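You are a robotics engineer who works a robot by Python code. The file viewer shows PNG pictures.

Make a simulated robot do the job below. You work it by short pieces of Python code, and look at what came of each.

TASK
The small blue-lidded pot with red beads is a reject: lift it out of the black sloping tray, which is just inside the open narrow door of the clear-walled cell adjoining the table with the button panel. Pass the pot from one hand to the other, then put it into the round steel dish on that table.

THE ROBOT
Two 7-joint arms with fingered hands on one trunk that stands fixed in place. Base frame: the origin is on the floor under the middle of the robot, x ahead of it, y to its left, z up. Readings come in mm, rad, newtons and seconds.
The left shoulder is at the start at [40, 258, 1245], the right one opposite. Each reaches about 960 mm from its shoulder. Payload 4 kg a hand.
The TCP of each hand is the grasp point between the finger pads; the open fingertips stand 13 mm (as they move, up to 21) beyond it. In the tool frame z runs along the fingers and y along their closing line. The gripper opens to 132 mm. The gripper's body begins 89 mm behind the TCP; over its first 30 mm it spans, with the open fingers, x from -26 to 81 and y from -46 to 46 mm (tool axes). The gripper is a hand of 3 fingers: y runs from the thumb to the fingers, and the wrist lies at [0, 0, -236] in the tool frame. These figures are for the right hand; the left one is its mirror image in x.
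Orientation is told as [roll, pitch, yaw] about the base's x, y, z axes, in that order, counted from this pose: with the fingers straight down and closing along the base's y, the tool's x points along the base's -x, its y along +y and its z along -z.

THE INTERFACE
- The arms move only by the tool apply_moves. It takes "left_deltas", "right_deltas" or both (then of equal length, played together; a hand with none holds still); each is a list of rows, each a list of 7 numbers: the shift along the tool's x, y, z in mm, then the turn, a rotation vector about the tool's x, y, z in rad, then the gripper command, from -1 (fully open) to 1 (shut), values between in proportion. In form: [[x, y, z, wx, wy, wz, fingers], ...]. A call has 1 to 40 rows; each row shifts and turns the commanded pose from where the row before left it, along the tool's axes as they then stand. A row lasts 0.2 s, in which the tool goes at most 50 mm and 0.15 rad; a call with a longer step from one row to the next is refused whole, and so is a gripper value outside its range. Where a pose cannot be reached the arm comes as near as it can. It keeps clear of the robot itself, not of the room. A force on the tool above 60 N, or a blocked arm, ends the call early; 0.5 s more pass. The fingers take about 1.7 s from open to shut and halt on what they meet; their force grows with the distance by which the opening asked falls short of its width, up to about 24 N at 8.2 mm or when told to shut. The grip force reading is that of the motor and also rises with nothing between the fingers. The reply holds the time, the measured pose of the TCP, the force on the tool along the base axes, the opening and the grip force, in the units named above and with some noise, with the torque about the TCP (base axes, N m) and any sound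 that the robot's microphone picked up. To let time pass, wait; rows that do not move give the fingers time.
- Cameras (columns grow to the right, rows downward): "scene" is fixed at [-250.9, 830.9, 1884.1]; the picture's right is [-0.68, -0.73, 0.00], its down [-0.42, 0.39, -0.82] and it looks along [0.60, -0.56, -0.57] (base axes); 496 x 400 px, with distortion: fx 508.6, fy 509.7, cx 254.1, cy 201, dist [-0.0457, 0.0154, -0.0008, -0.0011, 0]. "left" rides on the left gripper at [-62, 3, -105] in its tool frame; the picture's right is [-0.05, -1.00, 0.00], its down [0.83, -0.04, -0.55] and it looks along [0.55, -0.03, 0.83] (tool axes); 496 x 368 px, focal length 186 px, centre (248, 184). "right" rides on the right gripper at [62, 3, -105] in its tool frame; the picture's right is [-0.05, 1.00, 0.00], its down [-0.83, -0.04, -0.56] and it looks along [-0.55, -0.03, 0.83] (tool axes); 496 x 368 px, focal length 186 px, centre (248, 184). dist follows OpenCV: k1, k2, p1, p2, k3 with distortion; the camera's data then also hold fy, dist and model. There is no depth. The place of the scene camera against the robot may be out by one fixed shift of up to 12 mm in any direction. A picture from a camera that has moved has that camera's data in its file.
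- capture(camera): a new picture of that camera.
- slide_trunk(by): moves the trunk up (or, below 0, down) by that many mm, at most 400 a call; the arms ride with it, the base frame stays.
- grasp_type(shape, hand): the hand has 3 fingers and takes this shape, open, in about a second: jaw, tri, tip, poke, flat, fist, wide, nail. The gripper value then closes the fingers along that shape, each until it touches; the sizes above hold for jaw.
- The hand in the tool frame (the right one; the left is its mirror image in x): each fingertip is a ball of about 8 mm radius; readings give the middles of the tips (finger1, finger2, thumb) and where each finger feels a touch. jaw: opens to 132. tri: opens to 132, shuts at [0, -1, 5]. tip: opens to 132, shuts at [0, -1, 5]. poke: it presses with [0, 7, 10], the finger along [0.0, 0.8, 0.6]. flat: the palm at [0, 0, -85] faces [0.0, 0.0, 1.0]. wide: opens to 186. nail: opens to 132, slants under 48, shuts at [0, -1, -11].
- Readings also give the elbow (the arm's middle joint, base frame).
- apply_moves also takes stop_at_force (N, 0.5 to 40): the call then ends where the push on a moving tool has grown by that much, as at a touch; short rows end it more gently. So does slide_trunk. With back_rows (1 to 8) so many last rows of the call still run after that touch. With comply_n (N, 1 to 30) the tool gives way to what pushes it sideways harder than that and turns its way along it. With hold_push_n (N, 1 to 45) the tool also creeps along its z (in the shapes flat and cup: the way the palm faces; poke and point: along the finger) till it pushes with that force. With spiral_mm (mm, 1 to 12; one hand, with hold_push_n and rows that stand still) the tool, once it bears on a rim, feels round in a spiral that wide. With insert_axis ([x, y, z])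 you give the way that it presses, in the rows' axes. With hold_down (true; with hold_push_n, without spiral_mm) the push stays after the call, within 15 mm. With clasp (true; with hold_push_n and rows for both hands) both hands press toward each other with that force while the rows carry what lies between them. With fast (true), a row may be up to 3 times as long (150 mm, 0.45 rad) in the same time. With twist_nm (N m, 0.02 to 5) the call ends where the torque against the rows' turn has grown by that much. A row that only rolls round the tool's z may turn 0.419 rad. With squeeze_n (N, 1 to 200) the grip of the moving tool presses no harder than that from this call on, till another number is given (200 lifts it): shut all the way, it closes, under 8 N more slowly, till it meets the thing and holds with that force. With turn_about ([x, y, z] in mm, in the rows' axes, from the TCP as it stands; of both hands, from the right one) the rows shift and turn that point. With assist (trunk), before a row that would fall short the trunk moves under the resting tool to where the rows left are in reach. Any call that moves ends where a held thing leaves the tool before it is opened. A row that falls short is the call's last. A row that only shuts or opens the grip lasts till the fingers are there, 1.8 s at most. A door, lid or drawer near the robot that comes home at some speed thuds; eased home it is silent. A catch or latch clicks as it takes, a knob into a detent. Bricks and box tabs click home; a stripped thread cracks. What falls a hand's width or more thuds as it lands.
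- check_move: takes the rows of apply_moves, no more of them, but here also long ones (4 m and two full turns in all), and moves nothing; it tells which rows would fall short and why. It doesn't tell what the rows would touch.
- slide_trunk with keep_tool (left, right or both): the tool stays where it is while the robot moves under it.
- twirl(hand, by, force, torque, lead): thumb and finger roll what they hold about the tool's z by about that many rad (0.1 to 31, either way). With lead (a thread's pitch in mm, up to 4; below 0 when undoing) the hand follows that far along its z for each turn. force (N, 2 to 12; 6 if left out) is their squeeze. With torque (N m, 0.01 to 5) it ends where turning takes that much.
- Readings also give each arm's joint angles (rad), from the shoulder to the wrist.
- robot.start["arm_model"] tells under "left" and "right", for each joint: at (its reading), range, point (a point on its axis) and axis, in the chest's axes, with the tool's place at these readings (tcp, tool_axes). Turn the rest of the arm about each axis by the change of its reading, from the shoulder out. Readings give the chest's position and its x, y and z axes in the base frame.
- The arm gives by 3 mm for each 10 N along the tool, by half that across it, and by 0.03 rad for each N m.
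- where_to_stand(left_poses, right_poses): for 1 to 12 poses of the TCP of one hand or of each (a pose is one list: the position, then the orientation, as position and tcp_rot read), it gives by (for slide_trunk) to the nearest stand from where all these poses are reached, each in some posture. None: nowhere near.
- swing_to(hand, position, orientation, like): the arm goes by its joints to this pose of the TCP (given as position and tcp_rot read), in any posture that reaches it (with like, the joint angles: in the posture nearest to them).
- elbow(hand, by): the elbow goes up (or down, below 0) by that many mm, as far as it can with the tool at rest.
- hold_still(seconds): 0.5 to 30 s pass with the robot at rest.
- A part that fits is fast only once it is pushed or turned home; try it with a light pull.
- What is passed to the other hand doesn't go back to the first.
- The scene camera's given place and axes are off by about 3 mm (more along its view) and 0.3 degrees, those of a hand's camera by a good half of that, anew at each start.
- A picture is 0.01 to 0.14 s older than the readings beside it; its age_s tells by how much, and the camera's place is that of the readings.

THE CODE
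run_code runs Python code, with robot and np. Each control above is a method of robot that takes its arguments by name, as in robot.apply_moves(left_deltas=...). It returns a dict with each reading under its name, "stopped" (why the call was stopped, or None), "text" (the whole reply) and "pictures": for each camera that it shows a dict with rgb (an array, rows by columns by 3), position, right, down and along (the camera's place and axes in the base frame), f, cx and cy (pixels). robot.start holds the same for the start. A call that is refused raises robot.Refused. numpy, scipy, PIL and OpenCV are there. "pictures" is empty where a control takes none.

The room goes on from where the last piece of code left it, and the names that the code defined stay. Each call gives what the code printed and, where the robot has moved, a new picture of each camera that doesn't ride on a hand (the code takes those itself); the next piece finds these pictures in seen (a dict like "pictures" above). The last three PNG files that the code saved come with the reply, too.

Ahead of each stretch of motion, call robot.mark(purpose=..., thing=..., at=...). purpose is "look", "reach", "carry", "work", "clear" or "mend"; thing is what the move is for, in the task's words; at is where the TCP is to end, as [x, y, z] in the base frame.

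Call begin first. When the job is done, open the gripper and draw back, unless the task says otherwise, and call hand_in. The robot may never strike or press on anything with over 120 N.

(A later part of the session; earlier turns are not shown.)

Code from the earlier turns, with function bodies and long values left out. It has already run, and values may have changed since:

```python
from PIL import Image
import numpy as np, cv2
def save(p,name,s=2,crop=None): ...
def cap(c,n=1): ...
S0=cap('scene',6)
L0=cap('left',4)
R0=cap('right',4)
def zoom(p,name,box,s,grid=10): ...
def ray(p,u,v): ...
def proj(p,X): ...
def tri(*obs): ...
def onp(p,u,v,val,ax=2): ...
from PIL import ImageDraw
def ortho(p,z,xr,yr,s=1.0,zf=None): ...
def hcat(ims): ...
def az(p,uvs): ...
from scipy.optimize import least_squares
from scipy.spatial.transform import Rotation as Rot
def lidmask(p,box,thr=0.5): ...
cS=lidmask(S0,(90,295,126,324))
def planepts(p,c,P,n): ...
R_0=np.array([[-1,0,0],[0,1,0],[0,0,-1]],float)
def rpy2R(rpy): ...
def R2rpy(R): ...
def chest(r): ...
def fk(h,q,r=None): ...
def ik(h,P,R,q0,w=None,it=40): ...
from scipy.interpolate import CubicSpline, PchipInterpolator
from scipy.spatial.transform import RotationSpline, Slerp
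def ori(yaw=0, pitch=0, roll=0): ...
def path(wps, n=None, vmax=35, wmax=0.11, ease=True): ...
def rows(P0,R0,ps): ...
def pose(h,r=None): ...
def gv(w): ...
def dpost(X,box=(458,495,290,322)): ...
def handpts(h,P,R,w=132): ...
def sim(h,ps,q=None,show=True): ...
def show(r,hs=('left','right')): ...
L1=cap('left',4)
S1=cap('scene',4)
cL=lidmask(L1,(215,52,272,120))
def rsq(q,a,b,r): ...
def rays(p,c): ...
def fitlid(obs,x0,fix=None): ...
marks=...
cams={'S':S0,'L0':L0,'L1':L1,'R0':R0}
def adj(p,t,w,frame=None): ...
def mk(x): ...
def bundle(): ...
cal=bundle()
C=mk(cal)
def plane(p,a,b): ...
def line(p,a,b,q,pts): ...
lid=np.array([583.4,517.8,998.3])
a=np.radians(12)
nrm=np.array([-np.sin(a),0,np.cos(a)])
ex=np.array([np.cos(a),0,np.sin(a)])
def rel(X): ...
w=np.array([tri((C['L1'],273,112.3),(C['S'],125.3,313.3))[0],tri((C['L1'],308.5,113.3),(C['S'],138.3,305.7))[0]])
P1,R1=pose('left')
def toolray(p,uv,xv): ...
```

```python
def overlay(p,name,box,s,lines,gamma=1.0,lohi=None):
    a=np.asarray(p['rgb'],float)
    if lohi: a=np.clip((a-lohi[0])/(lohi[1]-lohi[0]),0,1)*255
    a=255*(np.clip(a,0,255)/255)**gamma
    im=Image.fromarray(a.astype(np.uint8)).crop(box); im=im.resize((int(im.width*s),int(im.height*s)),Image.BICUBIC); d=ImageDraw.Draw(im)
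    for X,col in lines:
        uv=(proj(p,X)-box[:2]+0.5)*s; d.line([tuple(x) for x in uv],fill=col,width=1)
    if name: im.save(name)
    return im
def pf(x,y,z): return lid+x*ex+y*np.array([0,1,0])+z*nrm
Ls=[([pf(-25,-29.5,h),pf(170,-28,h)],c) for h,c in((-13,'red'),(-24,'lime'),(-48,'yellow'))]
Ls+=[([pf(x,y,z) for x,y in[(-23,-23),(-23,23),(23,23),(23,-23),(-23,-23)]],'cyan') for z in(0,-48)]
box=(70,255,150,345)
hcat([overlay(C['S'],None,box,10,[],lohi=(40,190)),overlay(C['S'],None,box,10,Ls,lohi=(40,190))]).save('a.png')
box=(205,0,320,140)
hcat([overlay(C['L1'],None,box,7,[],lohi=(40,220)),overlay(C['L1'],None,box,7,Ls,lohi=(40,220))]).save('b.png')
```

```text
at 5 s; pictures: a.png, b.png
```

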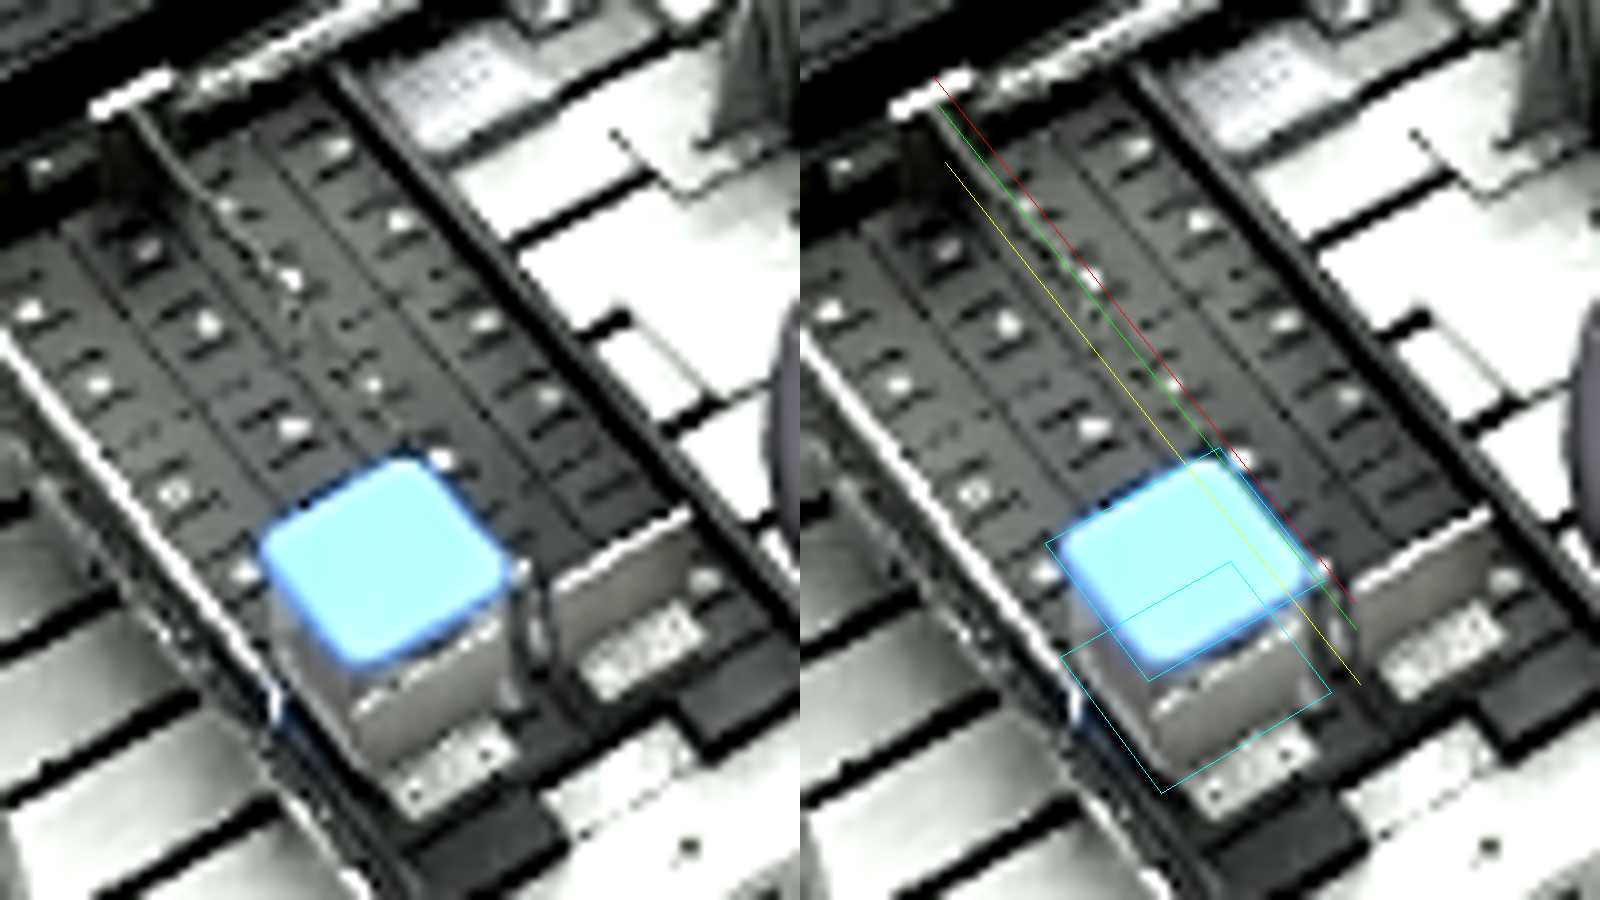

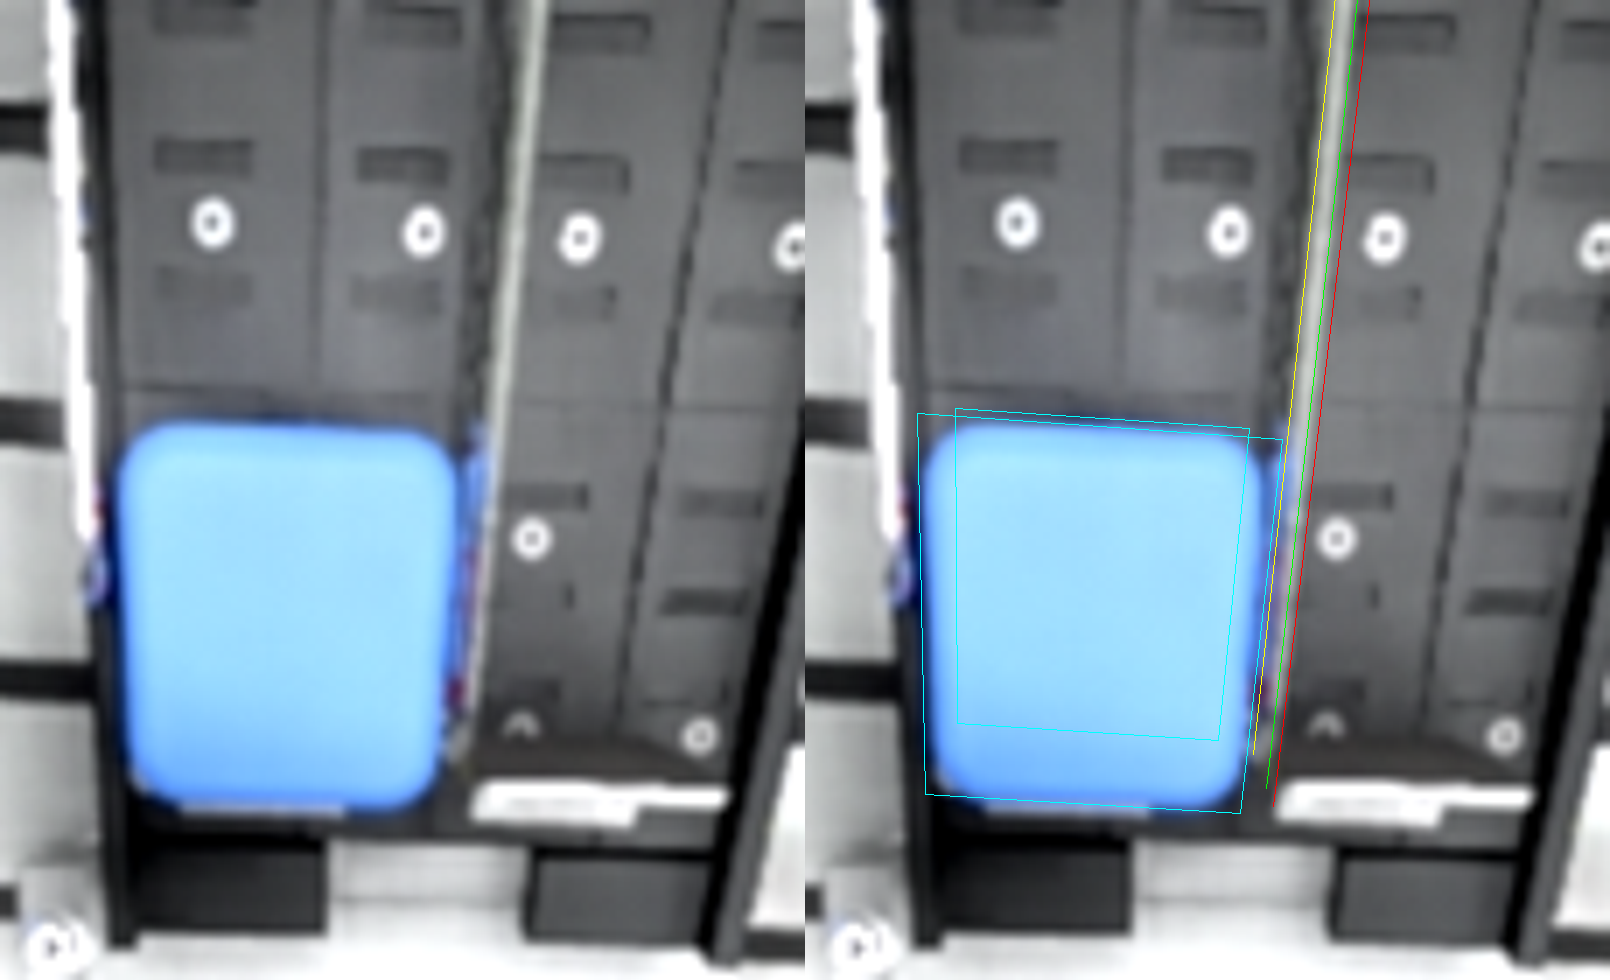

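```python
def lidmask2(p,box,thr=0.5,k=41):
    im=np.asarray(p['rgb'],float)[box[1]:box[3],box[0]:box[2]]
    b=im[...,2]
    b=np.where(im[...,2]-im[...,0]>15,b,np.minimum(b,90))
    up=cv2.resize(b,None,fx=8,fy=8,interpolation=cv2.INTER_CUBIC)
    m=(up>170).astype(np.uint8)
    m=cv2.morphologyEx(m,cv2.MORPH_OPEN,cv2.getStructuringElement(cv2.MORPH_ELLIPSE,(k,k)))
    c=max(cv2.findContours(m,cv2.RETR_EXTERNAL,cv2.CHAIN_APPROX_NONE)[0],key=cv2.contourArea)[:,0,:]
    return (c+0.5)/8-0.5+np.array(box[:2])
cL=lidmask2(L1,(215,52,271,120)); cS2=lidmask2(S0,(90,295,126,324),k=17)
f,c=fitlid([(C['L1'],cL),(C['S'],cS2)],[590,518,990,10,0,46,46,8]); print(f,c)
print(fitlid([(C['L1'],cL),(C['S'],cS)],[590,518,990,10,0,46,46,8]))
lid=f[:3].copy()
assert np.linalg.norm(lid-[583.4,518.5,998.3])<4
Rg=ori(0,12); Pg=lid-5.8*nrm
P1,R1=pose('left')
Ppre=Pg+42*nrm
ps=path([(P1,R1,gv(76)),(np.array([556,516.5,1062.]),Rg,gv(72)),(Ppre,Rg,gv(68))],n=5)
rr=rows(P1,R1,ps); print(np.round(rr,2))
robot.mark(purpose='reach',thing='small blue-lidded pot with red beads',at=[float(x) for x in Pg])
last=robot.apply_moves(left_deltas=rr); show(last,['left'])
L2=cap('left',4)
zoom(L2,'a.png',(120,40,400,280),4.5,10)
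```

```text
[583.4 517.6 998.5  10.6   1.4  46.4  44.4   9. ] 15.66
(array([583.3, 517.6, 998.2,  12.6,   1.3,  46.8,  45. ,  10.1]), np.float64(12.69))
[[ -5.18   1.03   5.12  -0.    -0.     0.    -0.14]
 [-10.97   2.09  12.    -0.    -0.01   0.    -0.11]
 [-11.63   1.66  19.09  -0.    -0.01   0.    -0.07]
 [ -5.66   0.33  14.44   0.     0.     0.    -0.04]
 [ -2.13   0.06   6.08   0.     0.     0.    -0.03]]
stopped None t 6.3
  left position [575.0, 518.2, 1033.7]
  left tcp_rot [0.0, -0.207, 0.0]
  left contact_force [-0.5, -0.1, -0.4]
  left grip_width 66.9
  left finger_force 0.0
  left fingertips [[-11.7, 42.1, 5.3], [12.1, 42.7, 4.7], [0.2, -43.2, 3.6]]
  left joint angles [1.546, 1.349, -1.414, 1.777, 1.47, -1.431, 1.997]
  left elbow [145.2, 581.2, 1247.2]
at 6 s; pictures: scene, a.png
```

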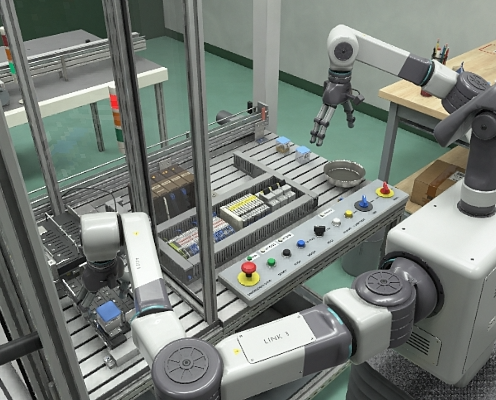

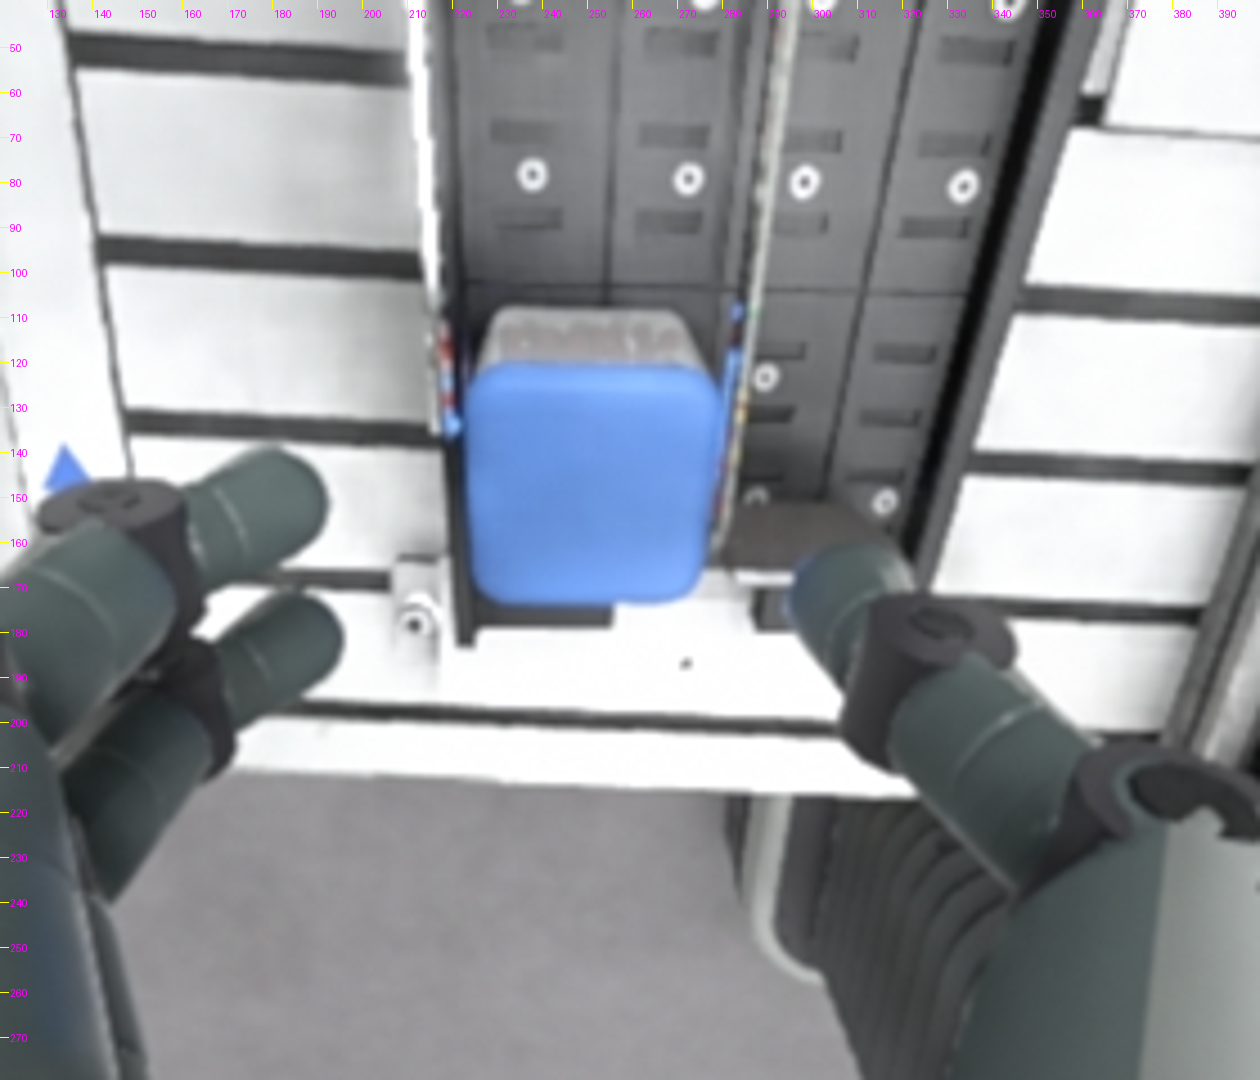

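```python
cams['L2']=L2
marks[4].append(('L2',271.7,187)); marks[5].append(('L2',211.5,178.3)); marks[6].append(('L2',237.7,78)); marks[7].append(('L2',298.3,79.7)); marks[8].append(('L2',333.5,80.8)); marks[9].append(('L2',316,151))
marks.append([('L1',280.3,76.3),('L2',289.5,123.2)])
cal=bundle(); C=mk(cal)
def lidmask3(p,box,k=41,thr=0.5):
    im=np.asarray(p['rgb'],float)[box[1]:box[3],box[0]:box[2]]
    up=cv2.resize(im[...,2]-im[...,0],None,fx=8,fy=8,interpolation=cv2.INTER_CUBIC)
    hi=np.median(up[up>0.7*up.max()])
    m=(up>thr*hi).astype(np.uint8)
    m=cv2.morphologyEx(m,cv2.MORPH_OPEN,cv2.getStructuringElement(cv2.MORPH_ELLIPSE,(k,k)))
    c=max(cv2.findContours(m,cv2.RETR_EXTERNAL,cv2.CHAIN_APPROX_NONE)[0],key=cv2.contourArea)[:,0,:]
    return (c+0.5)/8-0.5+np.array(box[:2])
cL2=lidmask3(L2,(219,112,280,180),81,0.6)
f,c=fitlid([(C['L1'],cL),(C['L2'],cL2),(C['S'],cS)],[590,518,990,10,0,46,46,8]); print(f,c)
print(fitlid([(C['L1'],cL),(C['L2'],cL2)],[590,518,990,10,0,46,46,8],{3:12}))
print(fitlid([(L1,cL),(L2,cL2)],[590,518,990,10,0,46,46,8],{3:12}))
lid=f[:3].copy()
def rsqline(c,R,w=45,r=9):
    t=np.linspace(0,2*np.pi,64,endpoint=False)+.01; q=np.stack([np.sign(np.cos(t))*(w/2-r)+r*np.cos(t),np.sign(np.sin(t))*(w/2-r)+r*np.sin(t),0*t],1); q=np.r_[q,q[:1]]
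    return c+q@R.T
Rp=np.array([ex,[0,1,0],nrm]).T
overlay(C['L2'],'a.png',(190,85,320,195),9,[(rsqline(lid,Rp),'red'),(rsqline(lid-47*nrm,Rp,42),'yellow'),([pf(-25,-29.5,-24),pf(90,-29.5,-24)],'lime'),([pf(0,30,-24),pf(90,30,-24)],'lime')])
```

```text
[-0.965 -4.367 -1.114 -0.002  0.001  0.001 -0.099  0.49   1.7   -0.001  0.002 -0.     0.121  0.679  0.526 -0.001 -0.    -0.001] 12.483624243898737
[[ 500.    65.5  937.8]
 [ 500.6  -55.   940.1]
 [ 500.2  150.4  970.5]
 [ 500.8 -277.6  936. ]
 [ 521.8  484.3  926.5]
 [ 527.3  563.   919.7]
 [ 638.3  530.5  961. ]
 [ 639.4  476.8  961.4]
 [ 640.2  445.3  961.7]
 [ 574.4  443.3  946.4]
 [ 673.4  359.9  931.5]
 [ 536.2  468.5  936.3]
 [ 536.4  506.7  930.7]
 [ 612.   267.   927.9]
 [ 602.1  478.1  953.8]]
[ 0.2  0.4  0.1  0.   0.2  0.3 -0.  -0.7 -0.3  0.2 -0.2  0.2  0.1  0.3  0.1  0.   0.1  0.1  0.   0.   0.   0.  -0.  -0.2 -0.1  0.3  0.2  0.1 -0.1 -0.4  0.5
 -0.1 -0.  -0.1 -0.2 -0.   0.2 -0.1  0.4  0.1 -0.5 -0.1 -0.1  0.1  0.7 -0.2 -0.4  0.2 -0.   0.   0.5 -0.2 -0.4  0.1 -0.1 -0.1  0.4  0.1 -0.3 -0.1 -0.3  0.6
  0.2  0.  -0.4 -0.7  0.2  0.  -0.2  0.1  0.3  0.8 -0.4  0.6  0.5 -1.4 -0.4 -0.4  0.  -0.1 -0.1 -0.9  0.6 -0.1 -0.5  0.1]
[583.  517.  998.2  13.5   1.7  46.4  44.6   9.5] 23.31
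(array([583.1, 516.8, 998.1,  12.1,   1.9,  46. ,  44.4,   8.8]), np.float64(18.84))
(array([584.4, 517.2, 999.8,  12.1,   1.9,  45.9,  44.4,   8.8]), np.float64(19.79))
at 6 s; pictures: a.png
```

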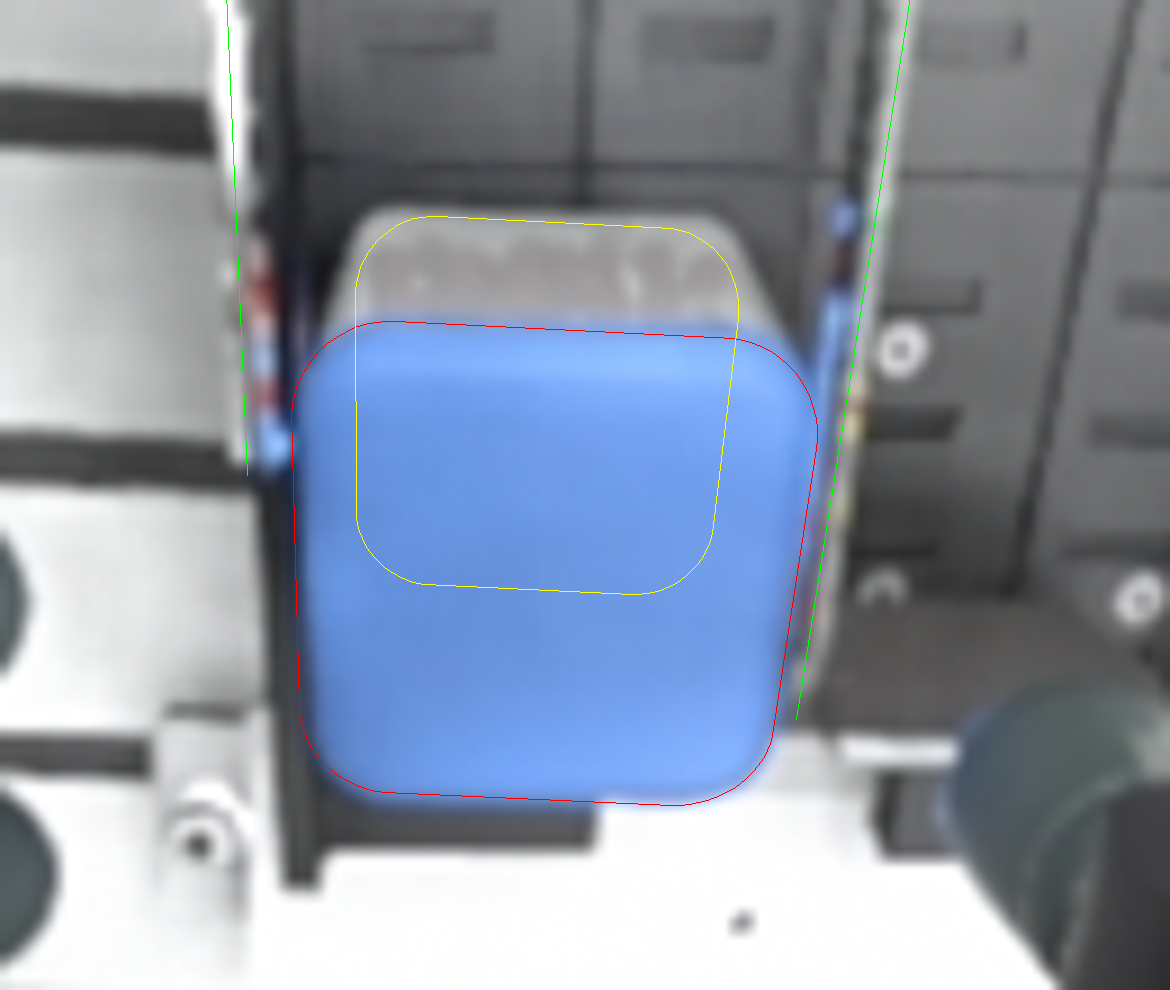

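```python
lid=np.array([583.4,517.0,998.6])
Rg=ori(1,12); Pg=lid-6*nrm
P1,R1=pose('left')
ps=path([(P1,R1,gv(68)),(Pg,Rg,gv(62))],n=5)
robot.mark(purpose='reach',thing='small blue-lidded pot with red beads',at=[float(x) for x in Pg])
last=robot.apply_moves(left_deltas=rows(P1,R1,ps),stop_at_force=6); show(last,['left'])
if last['stopped'] is None and np.linalg.norm(pose('left')[0]-Pg)<3:
    last=robot.apply_moves(left_deltas=[[0,0,0,0,0,0,1]],squeeze_n=12); print(last['text'])
L3=cap('left',4)
zoom(L3,'a.png',(80,60,440,300),3.5,20)
```

```text
stopped None t 8.5
  left position [585.7, 517.4, 992.8]
  left tcp_rot [0.0, -0.215, 0.014]
  left contact_force [0.4, 0.1, 0.2]
  left grip_width 62.4
  left finger_force 0.0
  left fingertips [[-12.6, 39.0, 5.7], [12.1, 38.7, 4.9], [-0.2, -40.6, 3.8]]
  left joint angles [1.478, 1.323, -1.438, 1.745, 1.426, -1.34, 2.018]
  left elbow [148.1, 578.1, 1232.6]
t: 10.9
left_position: [584.6, 517.8, 993.6]
left_tcp_rot: [-0.002, -0.215, 0.014]
left_contact_force: [-1.3, 0.8, 1.7]
left_mean force: [-0.13, -0.02, 0.84]
left_ft_torque: [-0.07, -0.01, 0.01]
left_grip_width: 37.8
left_finger_force: 12.6
left_shape: jaw
left_fingertips: [[-12.5, 19.3, 4.7], [12.3, 19.5, 5.3], [-0.7, -34.7, 4.3]]
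left_touch: [[-13.2, 13.3, 5.3], [11.2, 12.5, 3.6], [0.5, -30.4, 4.3]]
left_joint angles: [1.48, 1.325, -1.436, 1.745, 1.428, -1.342, 2.016]
left_elbow: [152.3, 581.9, 1233.7]
right_position: [528.6, -195.6, 1240.9]
right_tcp_rot: [0.0, 0.002, -0.001]
right_contact_force: [0.2, -0.7, 0.3]
right_mean force: [0.03, -0.12, 0.02]
right_ft_torque: [-0.04, -0.02, -0.03]
right_grip_width: 132.1
right_finger_force: 0.0
right_shape: jaw
right_fingertips: [[11.4, 73.9, 5.3], [-12.1, 74.0, 5.4], [0.2, -74.8, 3.9]]
right_joint angles: [2.007, 0.726, -1.485, 1.431, -1.344, 1.916, 2.328]
right_elbow: [295.6, -461.7, 1347.5]
left joints allow a turn about the tool's z of: [4.887, -0.873]
trunk travel left (down, up): [-280.0, 182.0]
chest position: [4.1, 2.0, 1252.5]
chest axes: [[0.996, 0.0, -0.0895], [0.0, 1.0, -0.001], [0.0895, 0.001, 0.996]]
at 11 s; pictures: scene, a.png
```

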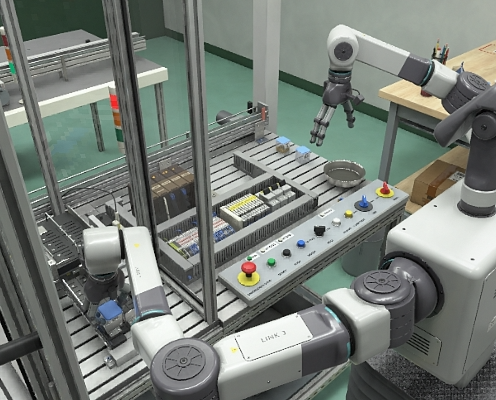

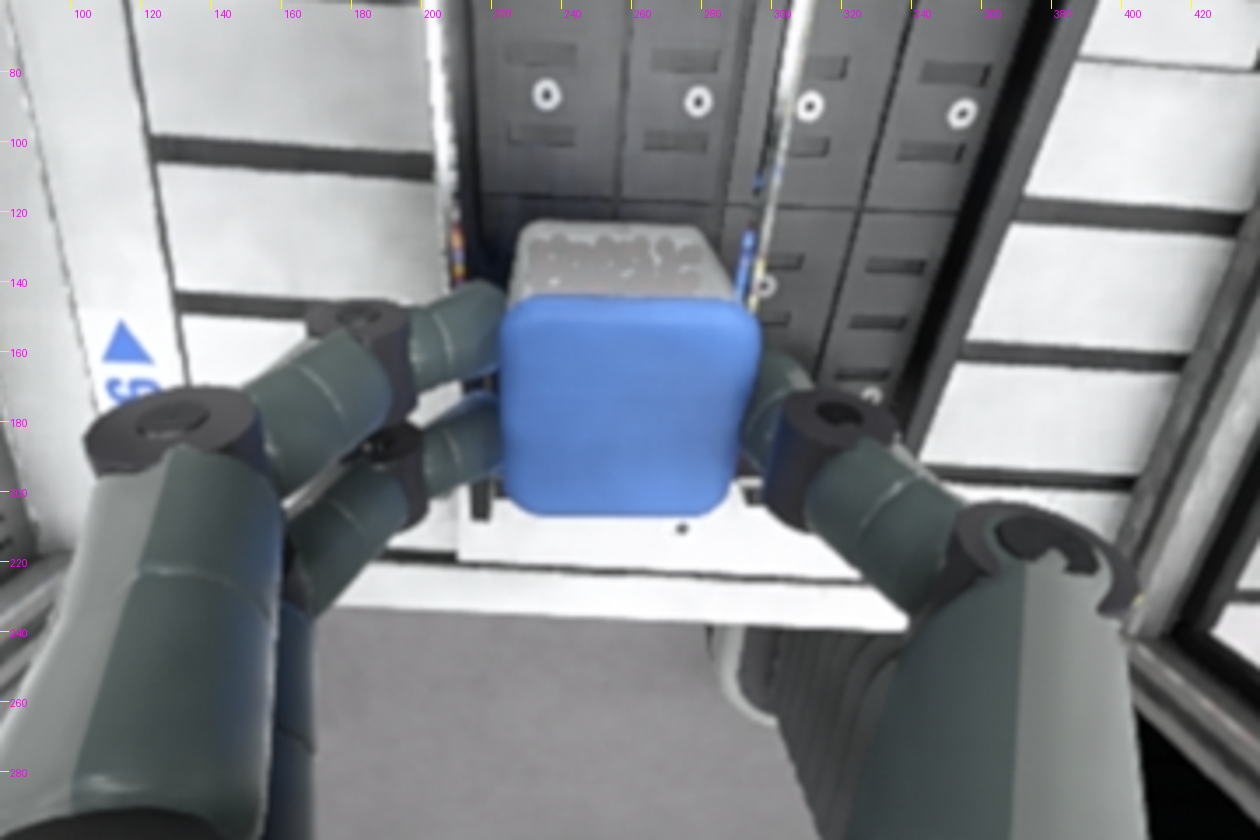

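```python
cams['L3']=L3; C=mk(cal)
cL3=lidmask3(L3,(216,138,302,212),81,0.55)
def fitlid6(obs,x0,w=45.2,r=9.2):
    O=[rays(p,c[::5]) for p,c in obs]
    def res(x):
        Rm=Rot.from_euler('xyz',x[3:6],degrees=True).as_matrix(); n=Rm[:,2]; out=[]
        for o,d in O:
            X=o+d*(((x[:3]-o)@n)/(d@n))[:,None]-x[:3]
            out.append(rsq((X@Rm)[:,:2],w/2+.5,w/2-.5,r)/np.sqrt(len(d))*10)
        return np.concatenate(out)
    s=least_squares(res,x0,loss='soft_l1',f_scale=.5); return s.x.round(1),round(s.cost,2)
f,c=fitlid6([(C['L3'],cL3)],[583,510,998,0,-12,0]); print(f,c)
print(fitlid6([(C['L2'],cL2)],[583,517,998,0,-12,0]))
Rp=Rot.from_euler('xyz',f[3:6],degrees=True).as_matrix()
Rp0=Rot.from_euler('xyz',[0,-12,f[5]],degrees=True).as_matrix()
overlay(C['L3'],'a.png',(190,100,330,225),8,[(rsqline(f[:3],Rp),'red'),(rsqline(f[:3]-47*Rp[:,2],Rp,42,6),'yellow'),(rsqline(f[:3]-47*nrm,Rp0,42,6),'cyan')])
S3=cap('scene',4); zoom(S3,'b.png',(60,250,160,350),10)
```

```text
[581.9 511.7 998.4   1.7 -12.    1.3] 3.55
(array([583. , 516.4, 998. ,   1.5, -13.4,   1.9]), np.float64(3.37))
at 11 s; pictures: a.png, b.png
```

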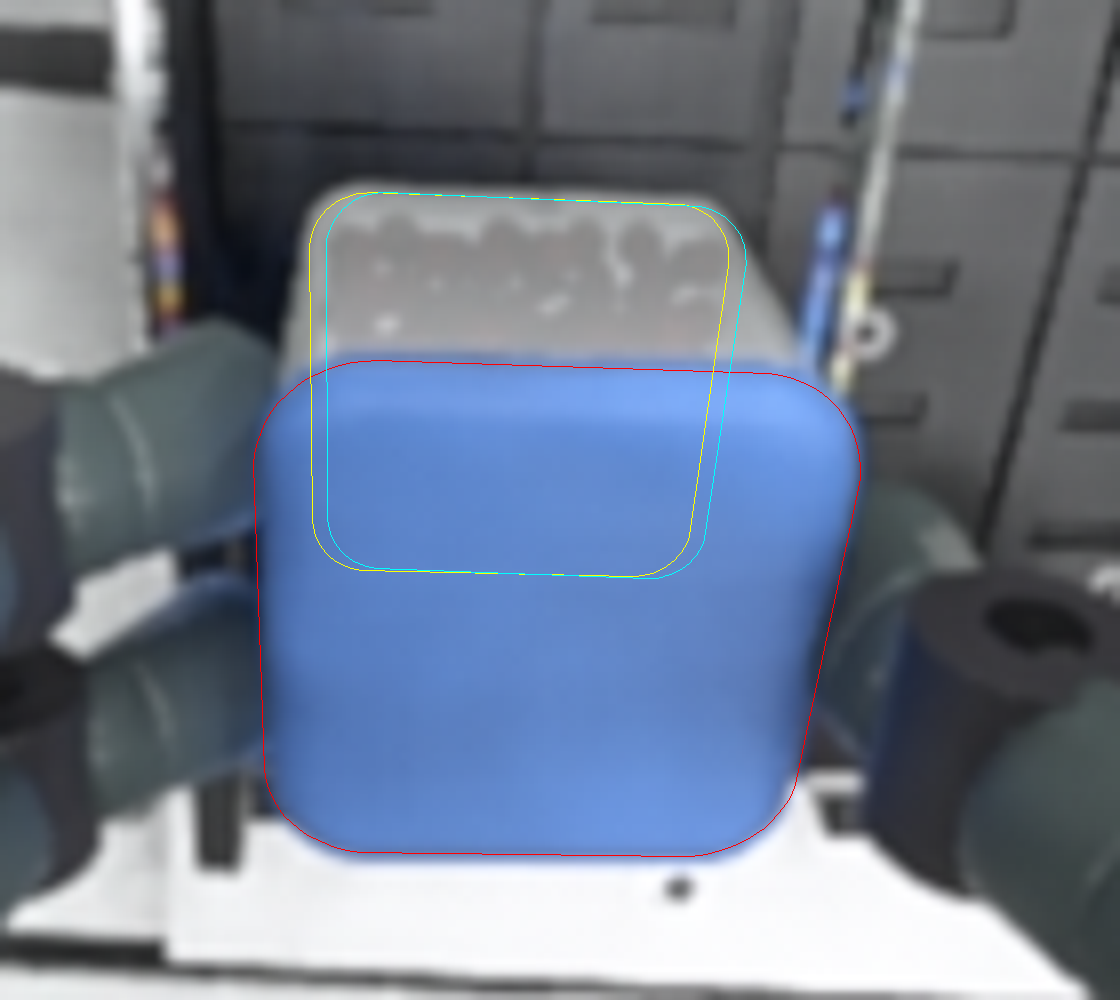

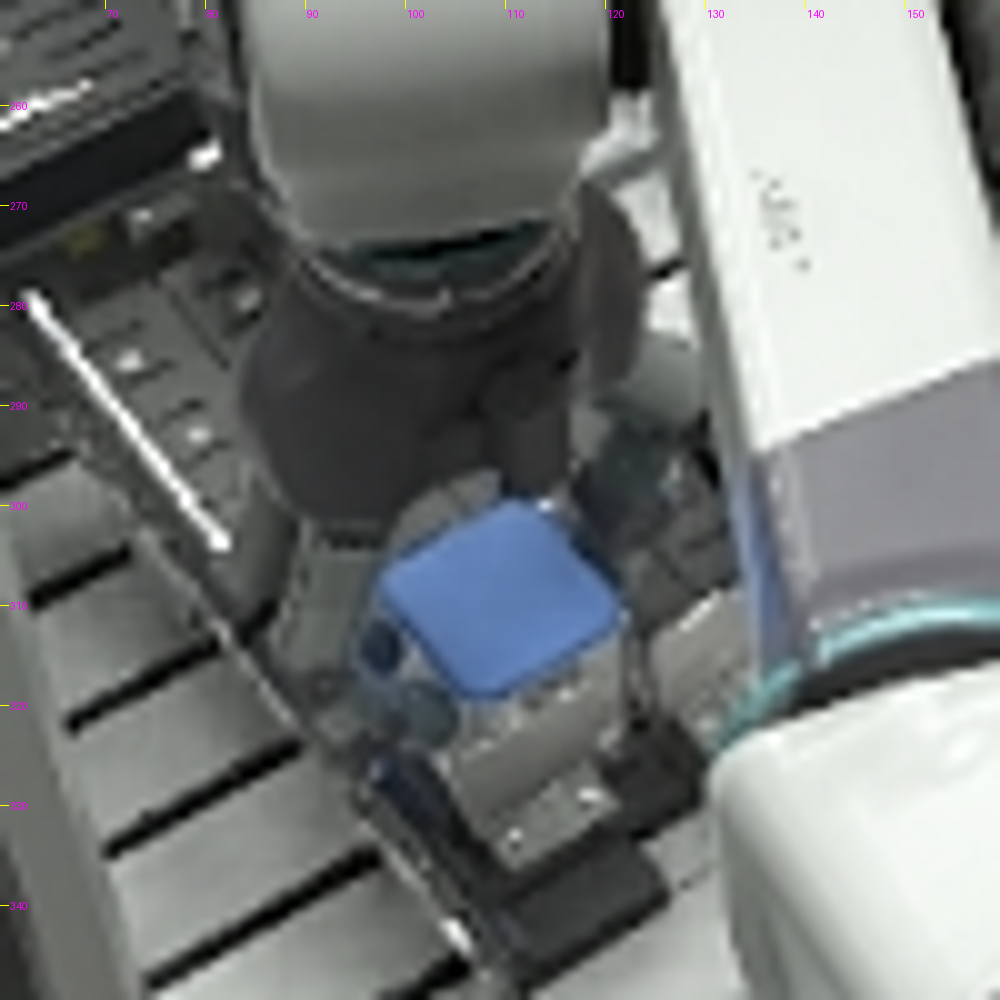

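```python
P1,R1=pose('left')
print('thumb distal',toolray(L3,(319.4,178),-9),'mid',toolray(L3,(377,213),-11))
print('finger distal',toolray(L3,(182.5,150),-21),'mid',toolray(L3,(129,179),-23))
lid_t=R1.T@(f[:3]-P1); print('lid in tool',lid_t)
# dish fit: rim from scene + right camera
rimS=[(323.3,169.5),(326,163.8),(333,160.5),(343,159.5),(352,161.3),(360,165),(365,171.5),(362,177.5),(354,180.7),(344,181.2),(335,179.3),(327,175)]
rimR=[(107.5,157),(110,147),(117,141),(127,138.5),(140,139.5),(153,143),(162,151),(168.5,162),(171,172),(169,182),(162,189),(152,191.5),(111,168),(117,176)]
def fitcirc(obs,x0):
    def res(x):
        return np.concatenate([[np.hypot(*(onp(p,u,v,x[2])[:2]*0+ (lambda o,d:(o+d*(x[2]-o[2])/d[2])[:2])(*ray(p,u,v))-x[:2]))-x[3] for u,v in c] for p,c in obs])
    s=least_squares(res,x0); return s.x.round(1),s.fun.round(1)
print('rim',fitcirc([(C['S'],rimS),(C['R0'],rimR)],[682,-477,932,75]))
for z in (899,):
    print('slots S',[onp(C['S'],*uv,z)[0] for uv in[(318,206.5),(318.5,195.3),(310,189.3),(300.5,184.3),(291.3,179.3)]],'R',[onp(C['R0'],*uv,z)[0] for uv in[(200,138.8),(200,155.5),(200,170.7),(200,184),(200,196.7)]])
print('desk',onp(C['S'],380,92,900),onp(C['S'],380,92,750),'leg az',az(C['S'],[(393,110),(384,178)]),az(C['R0'],[(0,225),(88,162)]))
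print('main switch top',tri((C['S'],384.3,181.5),(C['R0'],96,99.5)))
def caps(pts,rad,n=8):
    P=[];Rr=[]
    for a,b,ra,rb in zip(pts[:-1],pts[1:],rad[:-1],rad[1:]):
        P+=list(np.linspace(a,b,n)); Rr+=list(np.linspace(ra,rb,n))
    return np.array(P,float),np.array(Rr)
def boxs(lo,hi,r,st=6):
    g=[np.linspace(l+r,h-r,max(2,int((h-l-2*r)/st)+1)) for l,h in zip(lo,hi)]
    P=np.array(np.meshgrid(*g)).reshape(3,-1).T; return P,np.full(len(P),r)
def handmodel(h,pair,thumb):
    sx=1 if h=='right' else -1
    parts=[caps([(x,25,-94),(x,*pair[0]),(x,*pair[1]),(x,*pair[2])],[13,12.5,9.5,8]) for x in(-12,12)]
    parts+=[caps([(0,-21,-91),(0,*thumb[0]),(0,*thumb[1]),(0,*thumb[2])],[13,12.5,9.5,8])]
    parts+=[boxs((-27,-46,-138),(27,46,-89),8),boxs((min(sx*48,sx*81),-12,-125),(max(sx*48,sx*81),18,-92),6),caps([(0,0,-160),(0,0,-236)],[36,50])]
    return np.concatenate([p[0] for p in parts]),np.concatenate([p[1] for p in parts])
HL=handmodel('left',[(45,-46),(36,-16),(19.4,5)],[(-51,-47),(-40,-17),(-34.7,4)])
HRc=handmodel('right',[(45,-46),(36,-16),(20,5)],[(-51,-47),(-40,-17),(-34,4)])
HRo=handmodel('right',[(54,-51),(50,-19),(38,5)],[(-54,-49),(-45,-18),(-39,4)])
from scipy.spatial.distance import cdist
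def clear(A,TA,B,TB):
    return (cdist(A[0]@TA[1].T+TA[0],B[0]@TB[1].T+TB[0])-A[1][:,None]-B[1][None]).min()
# pot frame: origin pot centre, z up; H=48
TL=(np.array([0,0,24.])-R_0@lid_t,R_0)
def TRf(beta,dy,dz,off=-5):
    R=ori(90,90-beta); return (np.array([0,dy,dz])-R@np.array([0,off,5]),R)
def dishclear(Hm,T,c):
    X=Hm[0]@T[1].T+T[0]+np.array([c[0],c[1],24]); r=np.hypot(X[:,0],X[:,1])
    W=np.linspace([62,0],[76,33],20); return (cdist(np.c_[r,X[:,2]],W).min(1)-Hm[1]).min(),(X[:,2]-Hm[1]).min()
for beta in (30,35,40,45):
    for dy,dz in((-3,-5),(-3,0),(-3,4),(0,0)):
        T=TRf(beta,dy,dz)
        print(beta,dy,dz,'hands %.1f/%.1f'%(clear(HL,TL,HRc,T),clear(HL,TL,HRo,T)),'dish centre',np.round(dishclear(HRo,T,(0,0)),1),'dish+12',np.round(dishclear(HRo,T,(0,12)),1))
```

```text
thumb distal [ -9.  -39.4 -17. ] mid [-11.  -54.  -47.1]
finger distal [-21.   35.8 -15. ] mid [-23.   45.7 -47.5]
lid in tool [ 1.697 -6.072 -5.272]
rim (array([ 679.4, -477.1,  928.8,   75.8]), array([-1.5, -1.9, -1.4, -0. , -2.1, -1.9, -0.2,  0.2, -0.1, -0.3, -1.4, -2.2,  1.9,  1.1, -0.3, -1.7, -1.4,  3.9,  2. , -0.8, -0.6,  1.2,  3. ,  2.8,  1.2,
        0.5]))
slots S [np.float64(618.5), np.float64(661.5), np.float64(706.6), np.float64(751.2), np.float64(796.3)] R [np.float64(625.4), np.float64(670.3), np.float64(715.7), np.float64(759.4), np.float64(805.3)]
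desk [ 1055.7 -1228.3   900. ] [ 1255.2 -1541.8   750. ] leg az [-59.32 -59.62] [-63.98 -65.01]
main switch top (array([ 518.5, -495.2,  948.3]), [0.9, 0.9])
30 -3 -5 hands 12.1/16.6 dish centre [-10.7  -0.5] dish+12 [-8.6 -0.5]
30 -3 0 hands 11.1/16.4 dish centre [-7.9  4.5] dish+12 [-4.4  4.5]
30 -3 4 hands 10.9/16.9 dish centre [-4.8  8.5] dish+12 [-1.   8.5]
30 0 0 hands 8.6/13.5 dish centre [-7.3  4.5] dish+12 [-3.4  4.5]
35 -3 -5 hands 10.4/10.4 dish centre [-8.5  1.2] dish+12 [-4.4  1.2]
35 -3 0 hands 10.4/11.3 dish centre [-4.8  6.2] dish+12 [-0.5  6.2]
35 -3 4 hands 10.1/12.6 dish centre [-1.6 10.2] dish+12 [ 2.6 10.2]
35 0 0 hands 8.0/8.5 dish centre [-3.7  6.2] dish+12 [0.6 6.2]
40 -3 -5 hands 5.3/5.3 dish centre [-5.3  1.8] dish+12 [-0.6  1.8]
40 -3 0 hands 7.5/7.5 dish centre [-1.7  6.8] dish+12 [2.8 6.8]
40 -3 4 hands 7.4/7.8 dish centre [ 1.3 10.8] dish+12 [ 5.6 10.8]
40 0 0 hands 5.0/5.0 dish centre [-0.4  6.8] dish+12 [3.9 6.8]
45 -3 -5 hands 1.9/1.9 dish centre [-2.1  2.5] dish+12 [2.6 2.5]
45 -3 0 hands 3.1/3.5 dish centre [1.2 7.5] dish+12 [5.6 7.5]
45 -3 4 hands 3.1/3.5 dish centre [ 3.7 11.5] dish+12 [ 7.9 11.5]
45 0 0 hands 0.9/1.3 dish centre [2.3 7.5] dish+12 [6.6 7.5]
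at 11 s; pictures: none, as the robot has not moved
```

```python
P1,R1=pose('left'); P2,R2=pose('right')
Hc=np.array([412.,30,1100])
PLh=Hc+TL[0]; RLh=R_0.copy()
T=TRf(40,-3,5,-4); PRh=Hc+T[0]; RRh=T[1]; PRpre=PRh+np.array([0,-72,0])
print(PLh,PRh,R2rpy(RRh))
lift=[(P1+nrm*d+ex*e+np.array([0,y,0]),R1,1) for d,e,y in((5,.7,.7),(16,1.5,1.5),(32,2,2),(52,0,2))]
wpL=[lift[-1],((535,513,1092),ori(0,11),1),((445,490,1130),ori(0,9),1),((378,430,1168),ori(0,6),1),((347,335,1198),ori(0,2),1),((346,250,1200),ori(0,0),1),((372,130,1168),ori(0,0),1),(PLh,RLh,1)]
def path2(wps,n,v0=None,**k):
    P=np.array([w[0] for w in wps],float); Rs=Rot.from_matrix([w[1] for w in wps]); G=np.array([w[2] for w in wps],float)
    seg=np.maximum(np.linalg.norm(np.diff(P,axis=0),axis=1)/35,(Rs[:-1].inv()*Rs[1:]).magnitude()/.11)+1e-6
    s=np.r_[0,np.cumsum(seg)]
    v=np.minimum(1,np.minimum(np.arange(n)+(v0 or .8),n-np.arange(n)-0.3)/2.5)
    ss=np.cumsum(v)/v.sum()*s[-1]; ss[-1]=s[-1]
    f=CubicSpline(s,P,bc_type='natural')
    return list(zip(f(ss),Slerp(s,Rs)(np.clip(ss,0,s[-1])).as_matrix(),np.interp(ss,s,G)))
psL=lift+path2(wpL,23,v0=2)
qL=sim('left',psL)
mid=Slerp([0,1],Rot.from_matrix([R2,RRh]))(0.55).as_matrix()
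psR=path([(P2,R2,-1),((490,-135,1160),mid,gv(95)),(PRpre,RRh,gv(68))],n=19)
qR=sim('right',psR)
psR=[(P2,R2,-1)]*(len(psL)-len(psR))+psR
rL=rows(P1,R1,psL); rR=rows(P2,R2,psR)
print(np.linalg.norm(np.array(rL)[:,:3],axis=1).round(0),np.linalg.norm(np.array(rR)[:,3:6],axis=1).round(2))
print(robot.check_move(left_deltas=rL,right_deltas=rR)['text'])
ext=path([psR[-1],(PRh,RRh,gv(62))],n=5)
print(robot.check_move(left_deltas=rL+[[0,0,0,0,0,0,1]]*5,right_deltas=rows(P2,R2,psR+ext))['text'])
print(min(clear(HL,(a[0],a[1]),HRo,(b[0],b[1])) for a,b in zip(psL,psR)))
```

```text
[ 413.697   36.072 1118.728] [ 408.      23.17  1108.214] [ 0.    -0.873  1.571]
[584. 518. 999.] q [ 1.48  1.32 -1.43  1.73  1.43 -1.35  2.01] el [ 154.  581. 1234.] e0.000 post: fore 200 wrist 200 hand 154
[ 583.  519. 1010.] q [ 1.5   1.32 -1.42  1.74  1.44 -1.37  2.01] el [ 153.  581. 1236.] e0.000 post: fore 201 wrist 201 hand 154
[ 580.  520. 1025.] q [ 1.52  1.33 -1.41  1.75  1.45 -1.41  2.01] el [ 150.  582. 1239.] e0.000 post: fore 201 wrist 201 hand 154
[ 574.  520. 1044.] q [ 1.54  1.34 -1.39  1.77  1.47 -1.45  2.01] el [ 145.  584. 1243.] e0.000 post: fore 200 wrist 200 hand 153
[ 559.  517. 1066.] q [ 1.57  1.37 -1.37  1.82  1.49 -1.5   2.02] el [ 136.  587. 1247.] e0.000 post: fore 196 wrist 196 hand 149
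[ 538.  514. 1089.] q [ 1.61  1.42 -1.35  1.88  1.53 -1.56  2.03] el [ 122.  591. 1252.] e0.000 post: fore 192 wrist 192 hand 146
[ 513.  509. 1106.] q [ 1.63  1.47 -1.33  1.95  1.56 -1.61  2.05] el [ 104.  595. 1255.] e0.000 post: fore 187 wrist 187 hand 141
[ 483.  503. 1117.] q [ 1.65  1.53 -1.31  2.04  1.6  -1.65  2.08] el [  82.  598. 1257.] e0.000 post: fore 182 wrist 181 hand 135
[ 454.  494. 1127.] q [ 1.67  1.6  -1.29  2.13  1.64 -1.68  2.11] el [  61.  600. 1258.] e0.000 post: fore 177 wrist 174 hand 126
[ 427.  480. 1138.] q [ 1.69  1.64 -1.26  2.21  1.7  -1.72  2.15] el [  45.  601. 1259.] e0.000 post: fore 171 wrist 166 hand 112
[ 404.  462. 1150.] q [ 1.72  1.66 -1.23  2.28  1.76 -1.77  2.21] el [  37.  601. 1260.] e0.000 post: fore 163 wrist 157 hand 97
[ 384.  440. 1163.] q [ 1.75  1.66 -1.2   2.34  1.82 -1.82  2.28] el [  37.  601. 1261.] e0.000 post: fore 154 wrist 147 hand 84
[ 369.  414. 1175.] q [ 1.78  1.63 -1.16  2.38  1.9  -1.87  2.37] el [  46.  601. 1263.] e0.000 post: fore 144 wrist 137 hand 74
[ 358.  386. 1186.] q [ 1.81  1.58 -1.13  2.41  1.97 -1.91  2.47] el [  62.  600. 1266.] e0.000 post: fore 133 wrist 127 hand 51
[ 350.  356. 1194.] q [ 1.83  1.51 -1.11  2.43  2.04 -1.93  2.58] el [  85.  597. 1272.] e0.000 post: fore 124 wrist 119 hand 34
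[ 346.  325. 1199.] q [ 1.85  1.43 -1.1   2.44  2.1  -1.94  2.69] el [ 112.  592. 1278.] e0.000 post: fore 119 wrist 116 hand 34
[ 344.  293. 1202.] q [ 1.86  1.33 -1.09  2.44  2.13 -1.94  2.8 ] el [ 141.  584. 1285.] e0.000 post: fore 118 wrist 116 hand 34
[ 345.  262. 1201.] q [ 1.86  1.24 -1.1   2.44  2.14 -1.92  2.89] el [ 171.  572. 1292.] e0.000 post: fore 117 wrist 117 hand 33
[ 348.  230. 1197.] q [ 1.87  1.14 -1.12  2.43  2.13 -1.9   2.98] el [ 200.  557. 1297.] e0.000 post: fore 125 wrist 125 hand 49
[ 353.  199. 1191.] q [ 2.13  1.07 -1.42  2.41  2.15 -1.76  2.99] el [ 207.  543. 1340.] e0.000 post: fore 132 wrist 139 hand 75
[ 360.  169. 1183.] q [ 2.36  0.96 -1.69  2.38  2.18 -1.6   2.98] el [ 209.  521. 1390.] e0.000 post: fore 138 wrist 156 hand 102
[ 369.  140. 1172.] q [ 2.49  0.83 -1.85  2.34  2.21 -1.47  2.97] el [ 215.  491. 1428.] e0.000 post: fore 142 wrist 174 hand 121
[ 379.  113. 1160.] q [ 2.54  0.71 -1.94  2.3   2.23 -1.36  2.96] el [ 224.  459. 1456.] e0.000 post: fore 145 wrist 194 hand 141
[ 390.   86. 1147.] q [ 2.49  0.62 -1.94  2.25  2.2  -1.31  2.99] el [ 245.  433. 1460.] e0.000 post: fore 142 wrist 215 hand 163
[ 402.   60. 1133.] q [ 2.49  0.51 -1.98  2.19  2.21 -1.24  2.99] el [ 257.  400. 1472.] e0.000 post: fore 142 wrist 236 hand 186
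[ 410.   43. 1123.] q [ 2.46  0.45 -1.98  2.15  2.2  -1.22  3.  ] el [ 269.  382. 1470.] e0.000 post: fore 139 wrist 251 hand 202
[ 414.   36. 1119.] q [ 2.45  0.43 -1.98  2.13  2.19 -1.21  3.  ] el [ 274.  375. 1469.] e0.000 post: fore 138 wrist 258 hand 209
[ 528. -194. 1238.] q [ 1.99  0.74 -1.48  1.44 -1.35  1.89  2.3 ] el [ 295. -461. 1343.] e0.000 post: fore 488 wrist 487 hand 401
[ 526. -190. 1231.] q [ 1.98  0.77 -1.47  1.49 -1.35  1.85  2.26] el [ 291. -469. 1337.] e0.000 post: fore 491 wrist 487 hand 399
[ 524. -185. 1222.] q [ 1.95  0.8  -1.45  1.55 -1.35  1.79  2.19] el [ 285. -479. 1329.] e0.000 post: fore 496 wrist 487 hand 393
[ 521. -179. 1213.] q [ 1.92  0.84 -1.43  1.6  -1.35  1.73  2.12] el [ 279. -488. 1320.] e0.000 post: fore 501 wrist 488 hand 387
[ 518. -174. 1204.] q [ 1.89  0.88 -1.41  1.65 -1.35  1.66  2.05] el [ 273. -497. 1311.] e0.000 post: fore 507 wrist 489 hand 382
[ 514. -168. 1195.] q [ 1.86  0.91 -1.4   1.7  -1.35  1.6   1.97] el [ 266. -506. 1302.] e0.000 post: fore 513 wrist 490 hand 378
[ 510. -161. 1187.] q [ 1.82  0.95 -1.38  1.75 -1.34  1.54  1.89] el [ 259. -514. 1292.] e0.000 post: fore 519 wrist 491 hand 373
[ 505. -154. 1178.] q [ 1.78  0.98 -1.37  1.79 -1.33  1.47  1.81] el [ 252. -521. 1283.] e0.000 post: fore 524 wrist 491 hand 369
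[ 499. -146. 1170.] q [ 1.74  1.01 -1.36  1.83 -1.32  1.41  1.72] el [ 245. -527. 1275.] e0.000 post: fore 529 wrist 490 hand 365
[ 492. -138. 1162.] q [ 1.7   1.04 -1.35  1.87 -1.31  1.34  1.63] el [ 238. -533. 1266.] e0.000 post: fore 532 wrist 489 hand 361
[ 484. -129. 1155.] q [ 1.66  1.06 -1.34  1.91 -1.29  1.28  1.53] el [ 232. -538. 1258.] e0.000 post: fore 535 wrist 487 hand 355
[ 475. -118. 1148.] q [ 1.62  1.08 -1.33  1.94 -1.27  1.22  1.44] el [ 226. -542. 1251.] e0.000 post: fore 537 wrist 483 hand 350
[ 465. -108. 1141.] q [ 1.57  1.1  -1.32  1.97 -1.24  1.16  1.34] el [ 221. -545. 1243.] e0.000 post: fore 537 wrist 479 hand 345
[ 455.  -97. 1134.] q [ 1.53  1.11 -1.31  2.   -1.22  1.11  1.23] el [ 217. -547. 1236.] e0.000 post: fore 537 wrist 474 hand 341
[ 443.  -85. 1127.] q [ 1.48  1.12 -1.31  2.03 -1.19  1.06  1.12] el [ 215. -548. 1228.] e0.000 post: fore 535 wrist 468 hand 336
[ 432.  -73. 1121.] q [ 1.44  1.12 -1.3   2.05 -1.17  1.02  1.01] el [ 213. -548. 1220.] e0.000 post: fore 532 wrist 462 hand 332
[ 420.  -61. 1114.] q [ 1.39  1.11 -1.3   2.07 -1.14  0.98  0.9 ] el [ 213. -547. 1212.] e0.000 post: fore 527 wrist 455 hand 325
[ 411.  -52. 1110.] q [ 1.36  1.1  -1.3   2.08 -1.12  0.96  0.82] el [ 214. -546. 1206.] e0.000 post: fore 524 wrist 450 hand 314
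[ 408.  -49. 1108.] q [ 1.35  1.1  -1.3   2.08 -1.12  0.95  0.79] el [ 214. -545. 1204.] e0.000 post: fore 522 wrist 447 hand 309
[ 5. 11. 16. 20. 26. 31. 31. 32. 32. 32. 32. 32. 32. 32. 32. 32. 32. 32. 32. 32. 32. 32. 32. 32. 32. 22.  9.] [0.   0.   0.   0.   0.   0.   0.   0.   0.03 0.07 0.1  0.1  0.1  0.1  0.1  0.1  0.1  0.1  0.1  0.1  0.1  0.1  0.1  0.1  0.1  0.07 0.03]
every row is in reach
left fingertips at the last pose, as now bent (base frame): [[427.0, 54.0, 1112.0], [403.0, 54.0, 1112.0], [415.0, 0.0, 1113.0]]
right fingertips at the last pose, as now bent (base frame): [[334.0, -54.0, 1097.0], [334.0, -38.0, 1116.0], [483.0, -47.0, 1108.0]]
every row is in reach
left fingertips at the last pose, as now bent (base frame): [[427.0, 54.0, 1112.0], [403.0, 54.0, 1112.0], [415.0, 0.0, 1113.0]]
right fingertips at the last pose, as now bent (base frame): [[334.0, 18.0, 1097.0], [334.0, 34.0, 1116.0], [483.0, 25.0, 1107.0]]
40.901651850651774
at 11 s; pictures: scene
```

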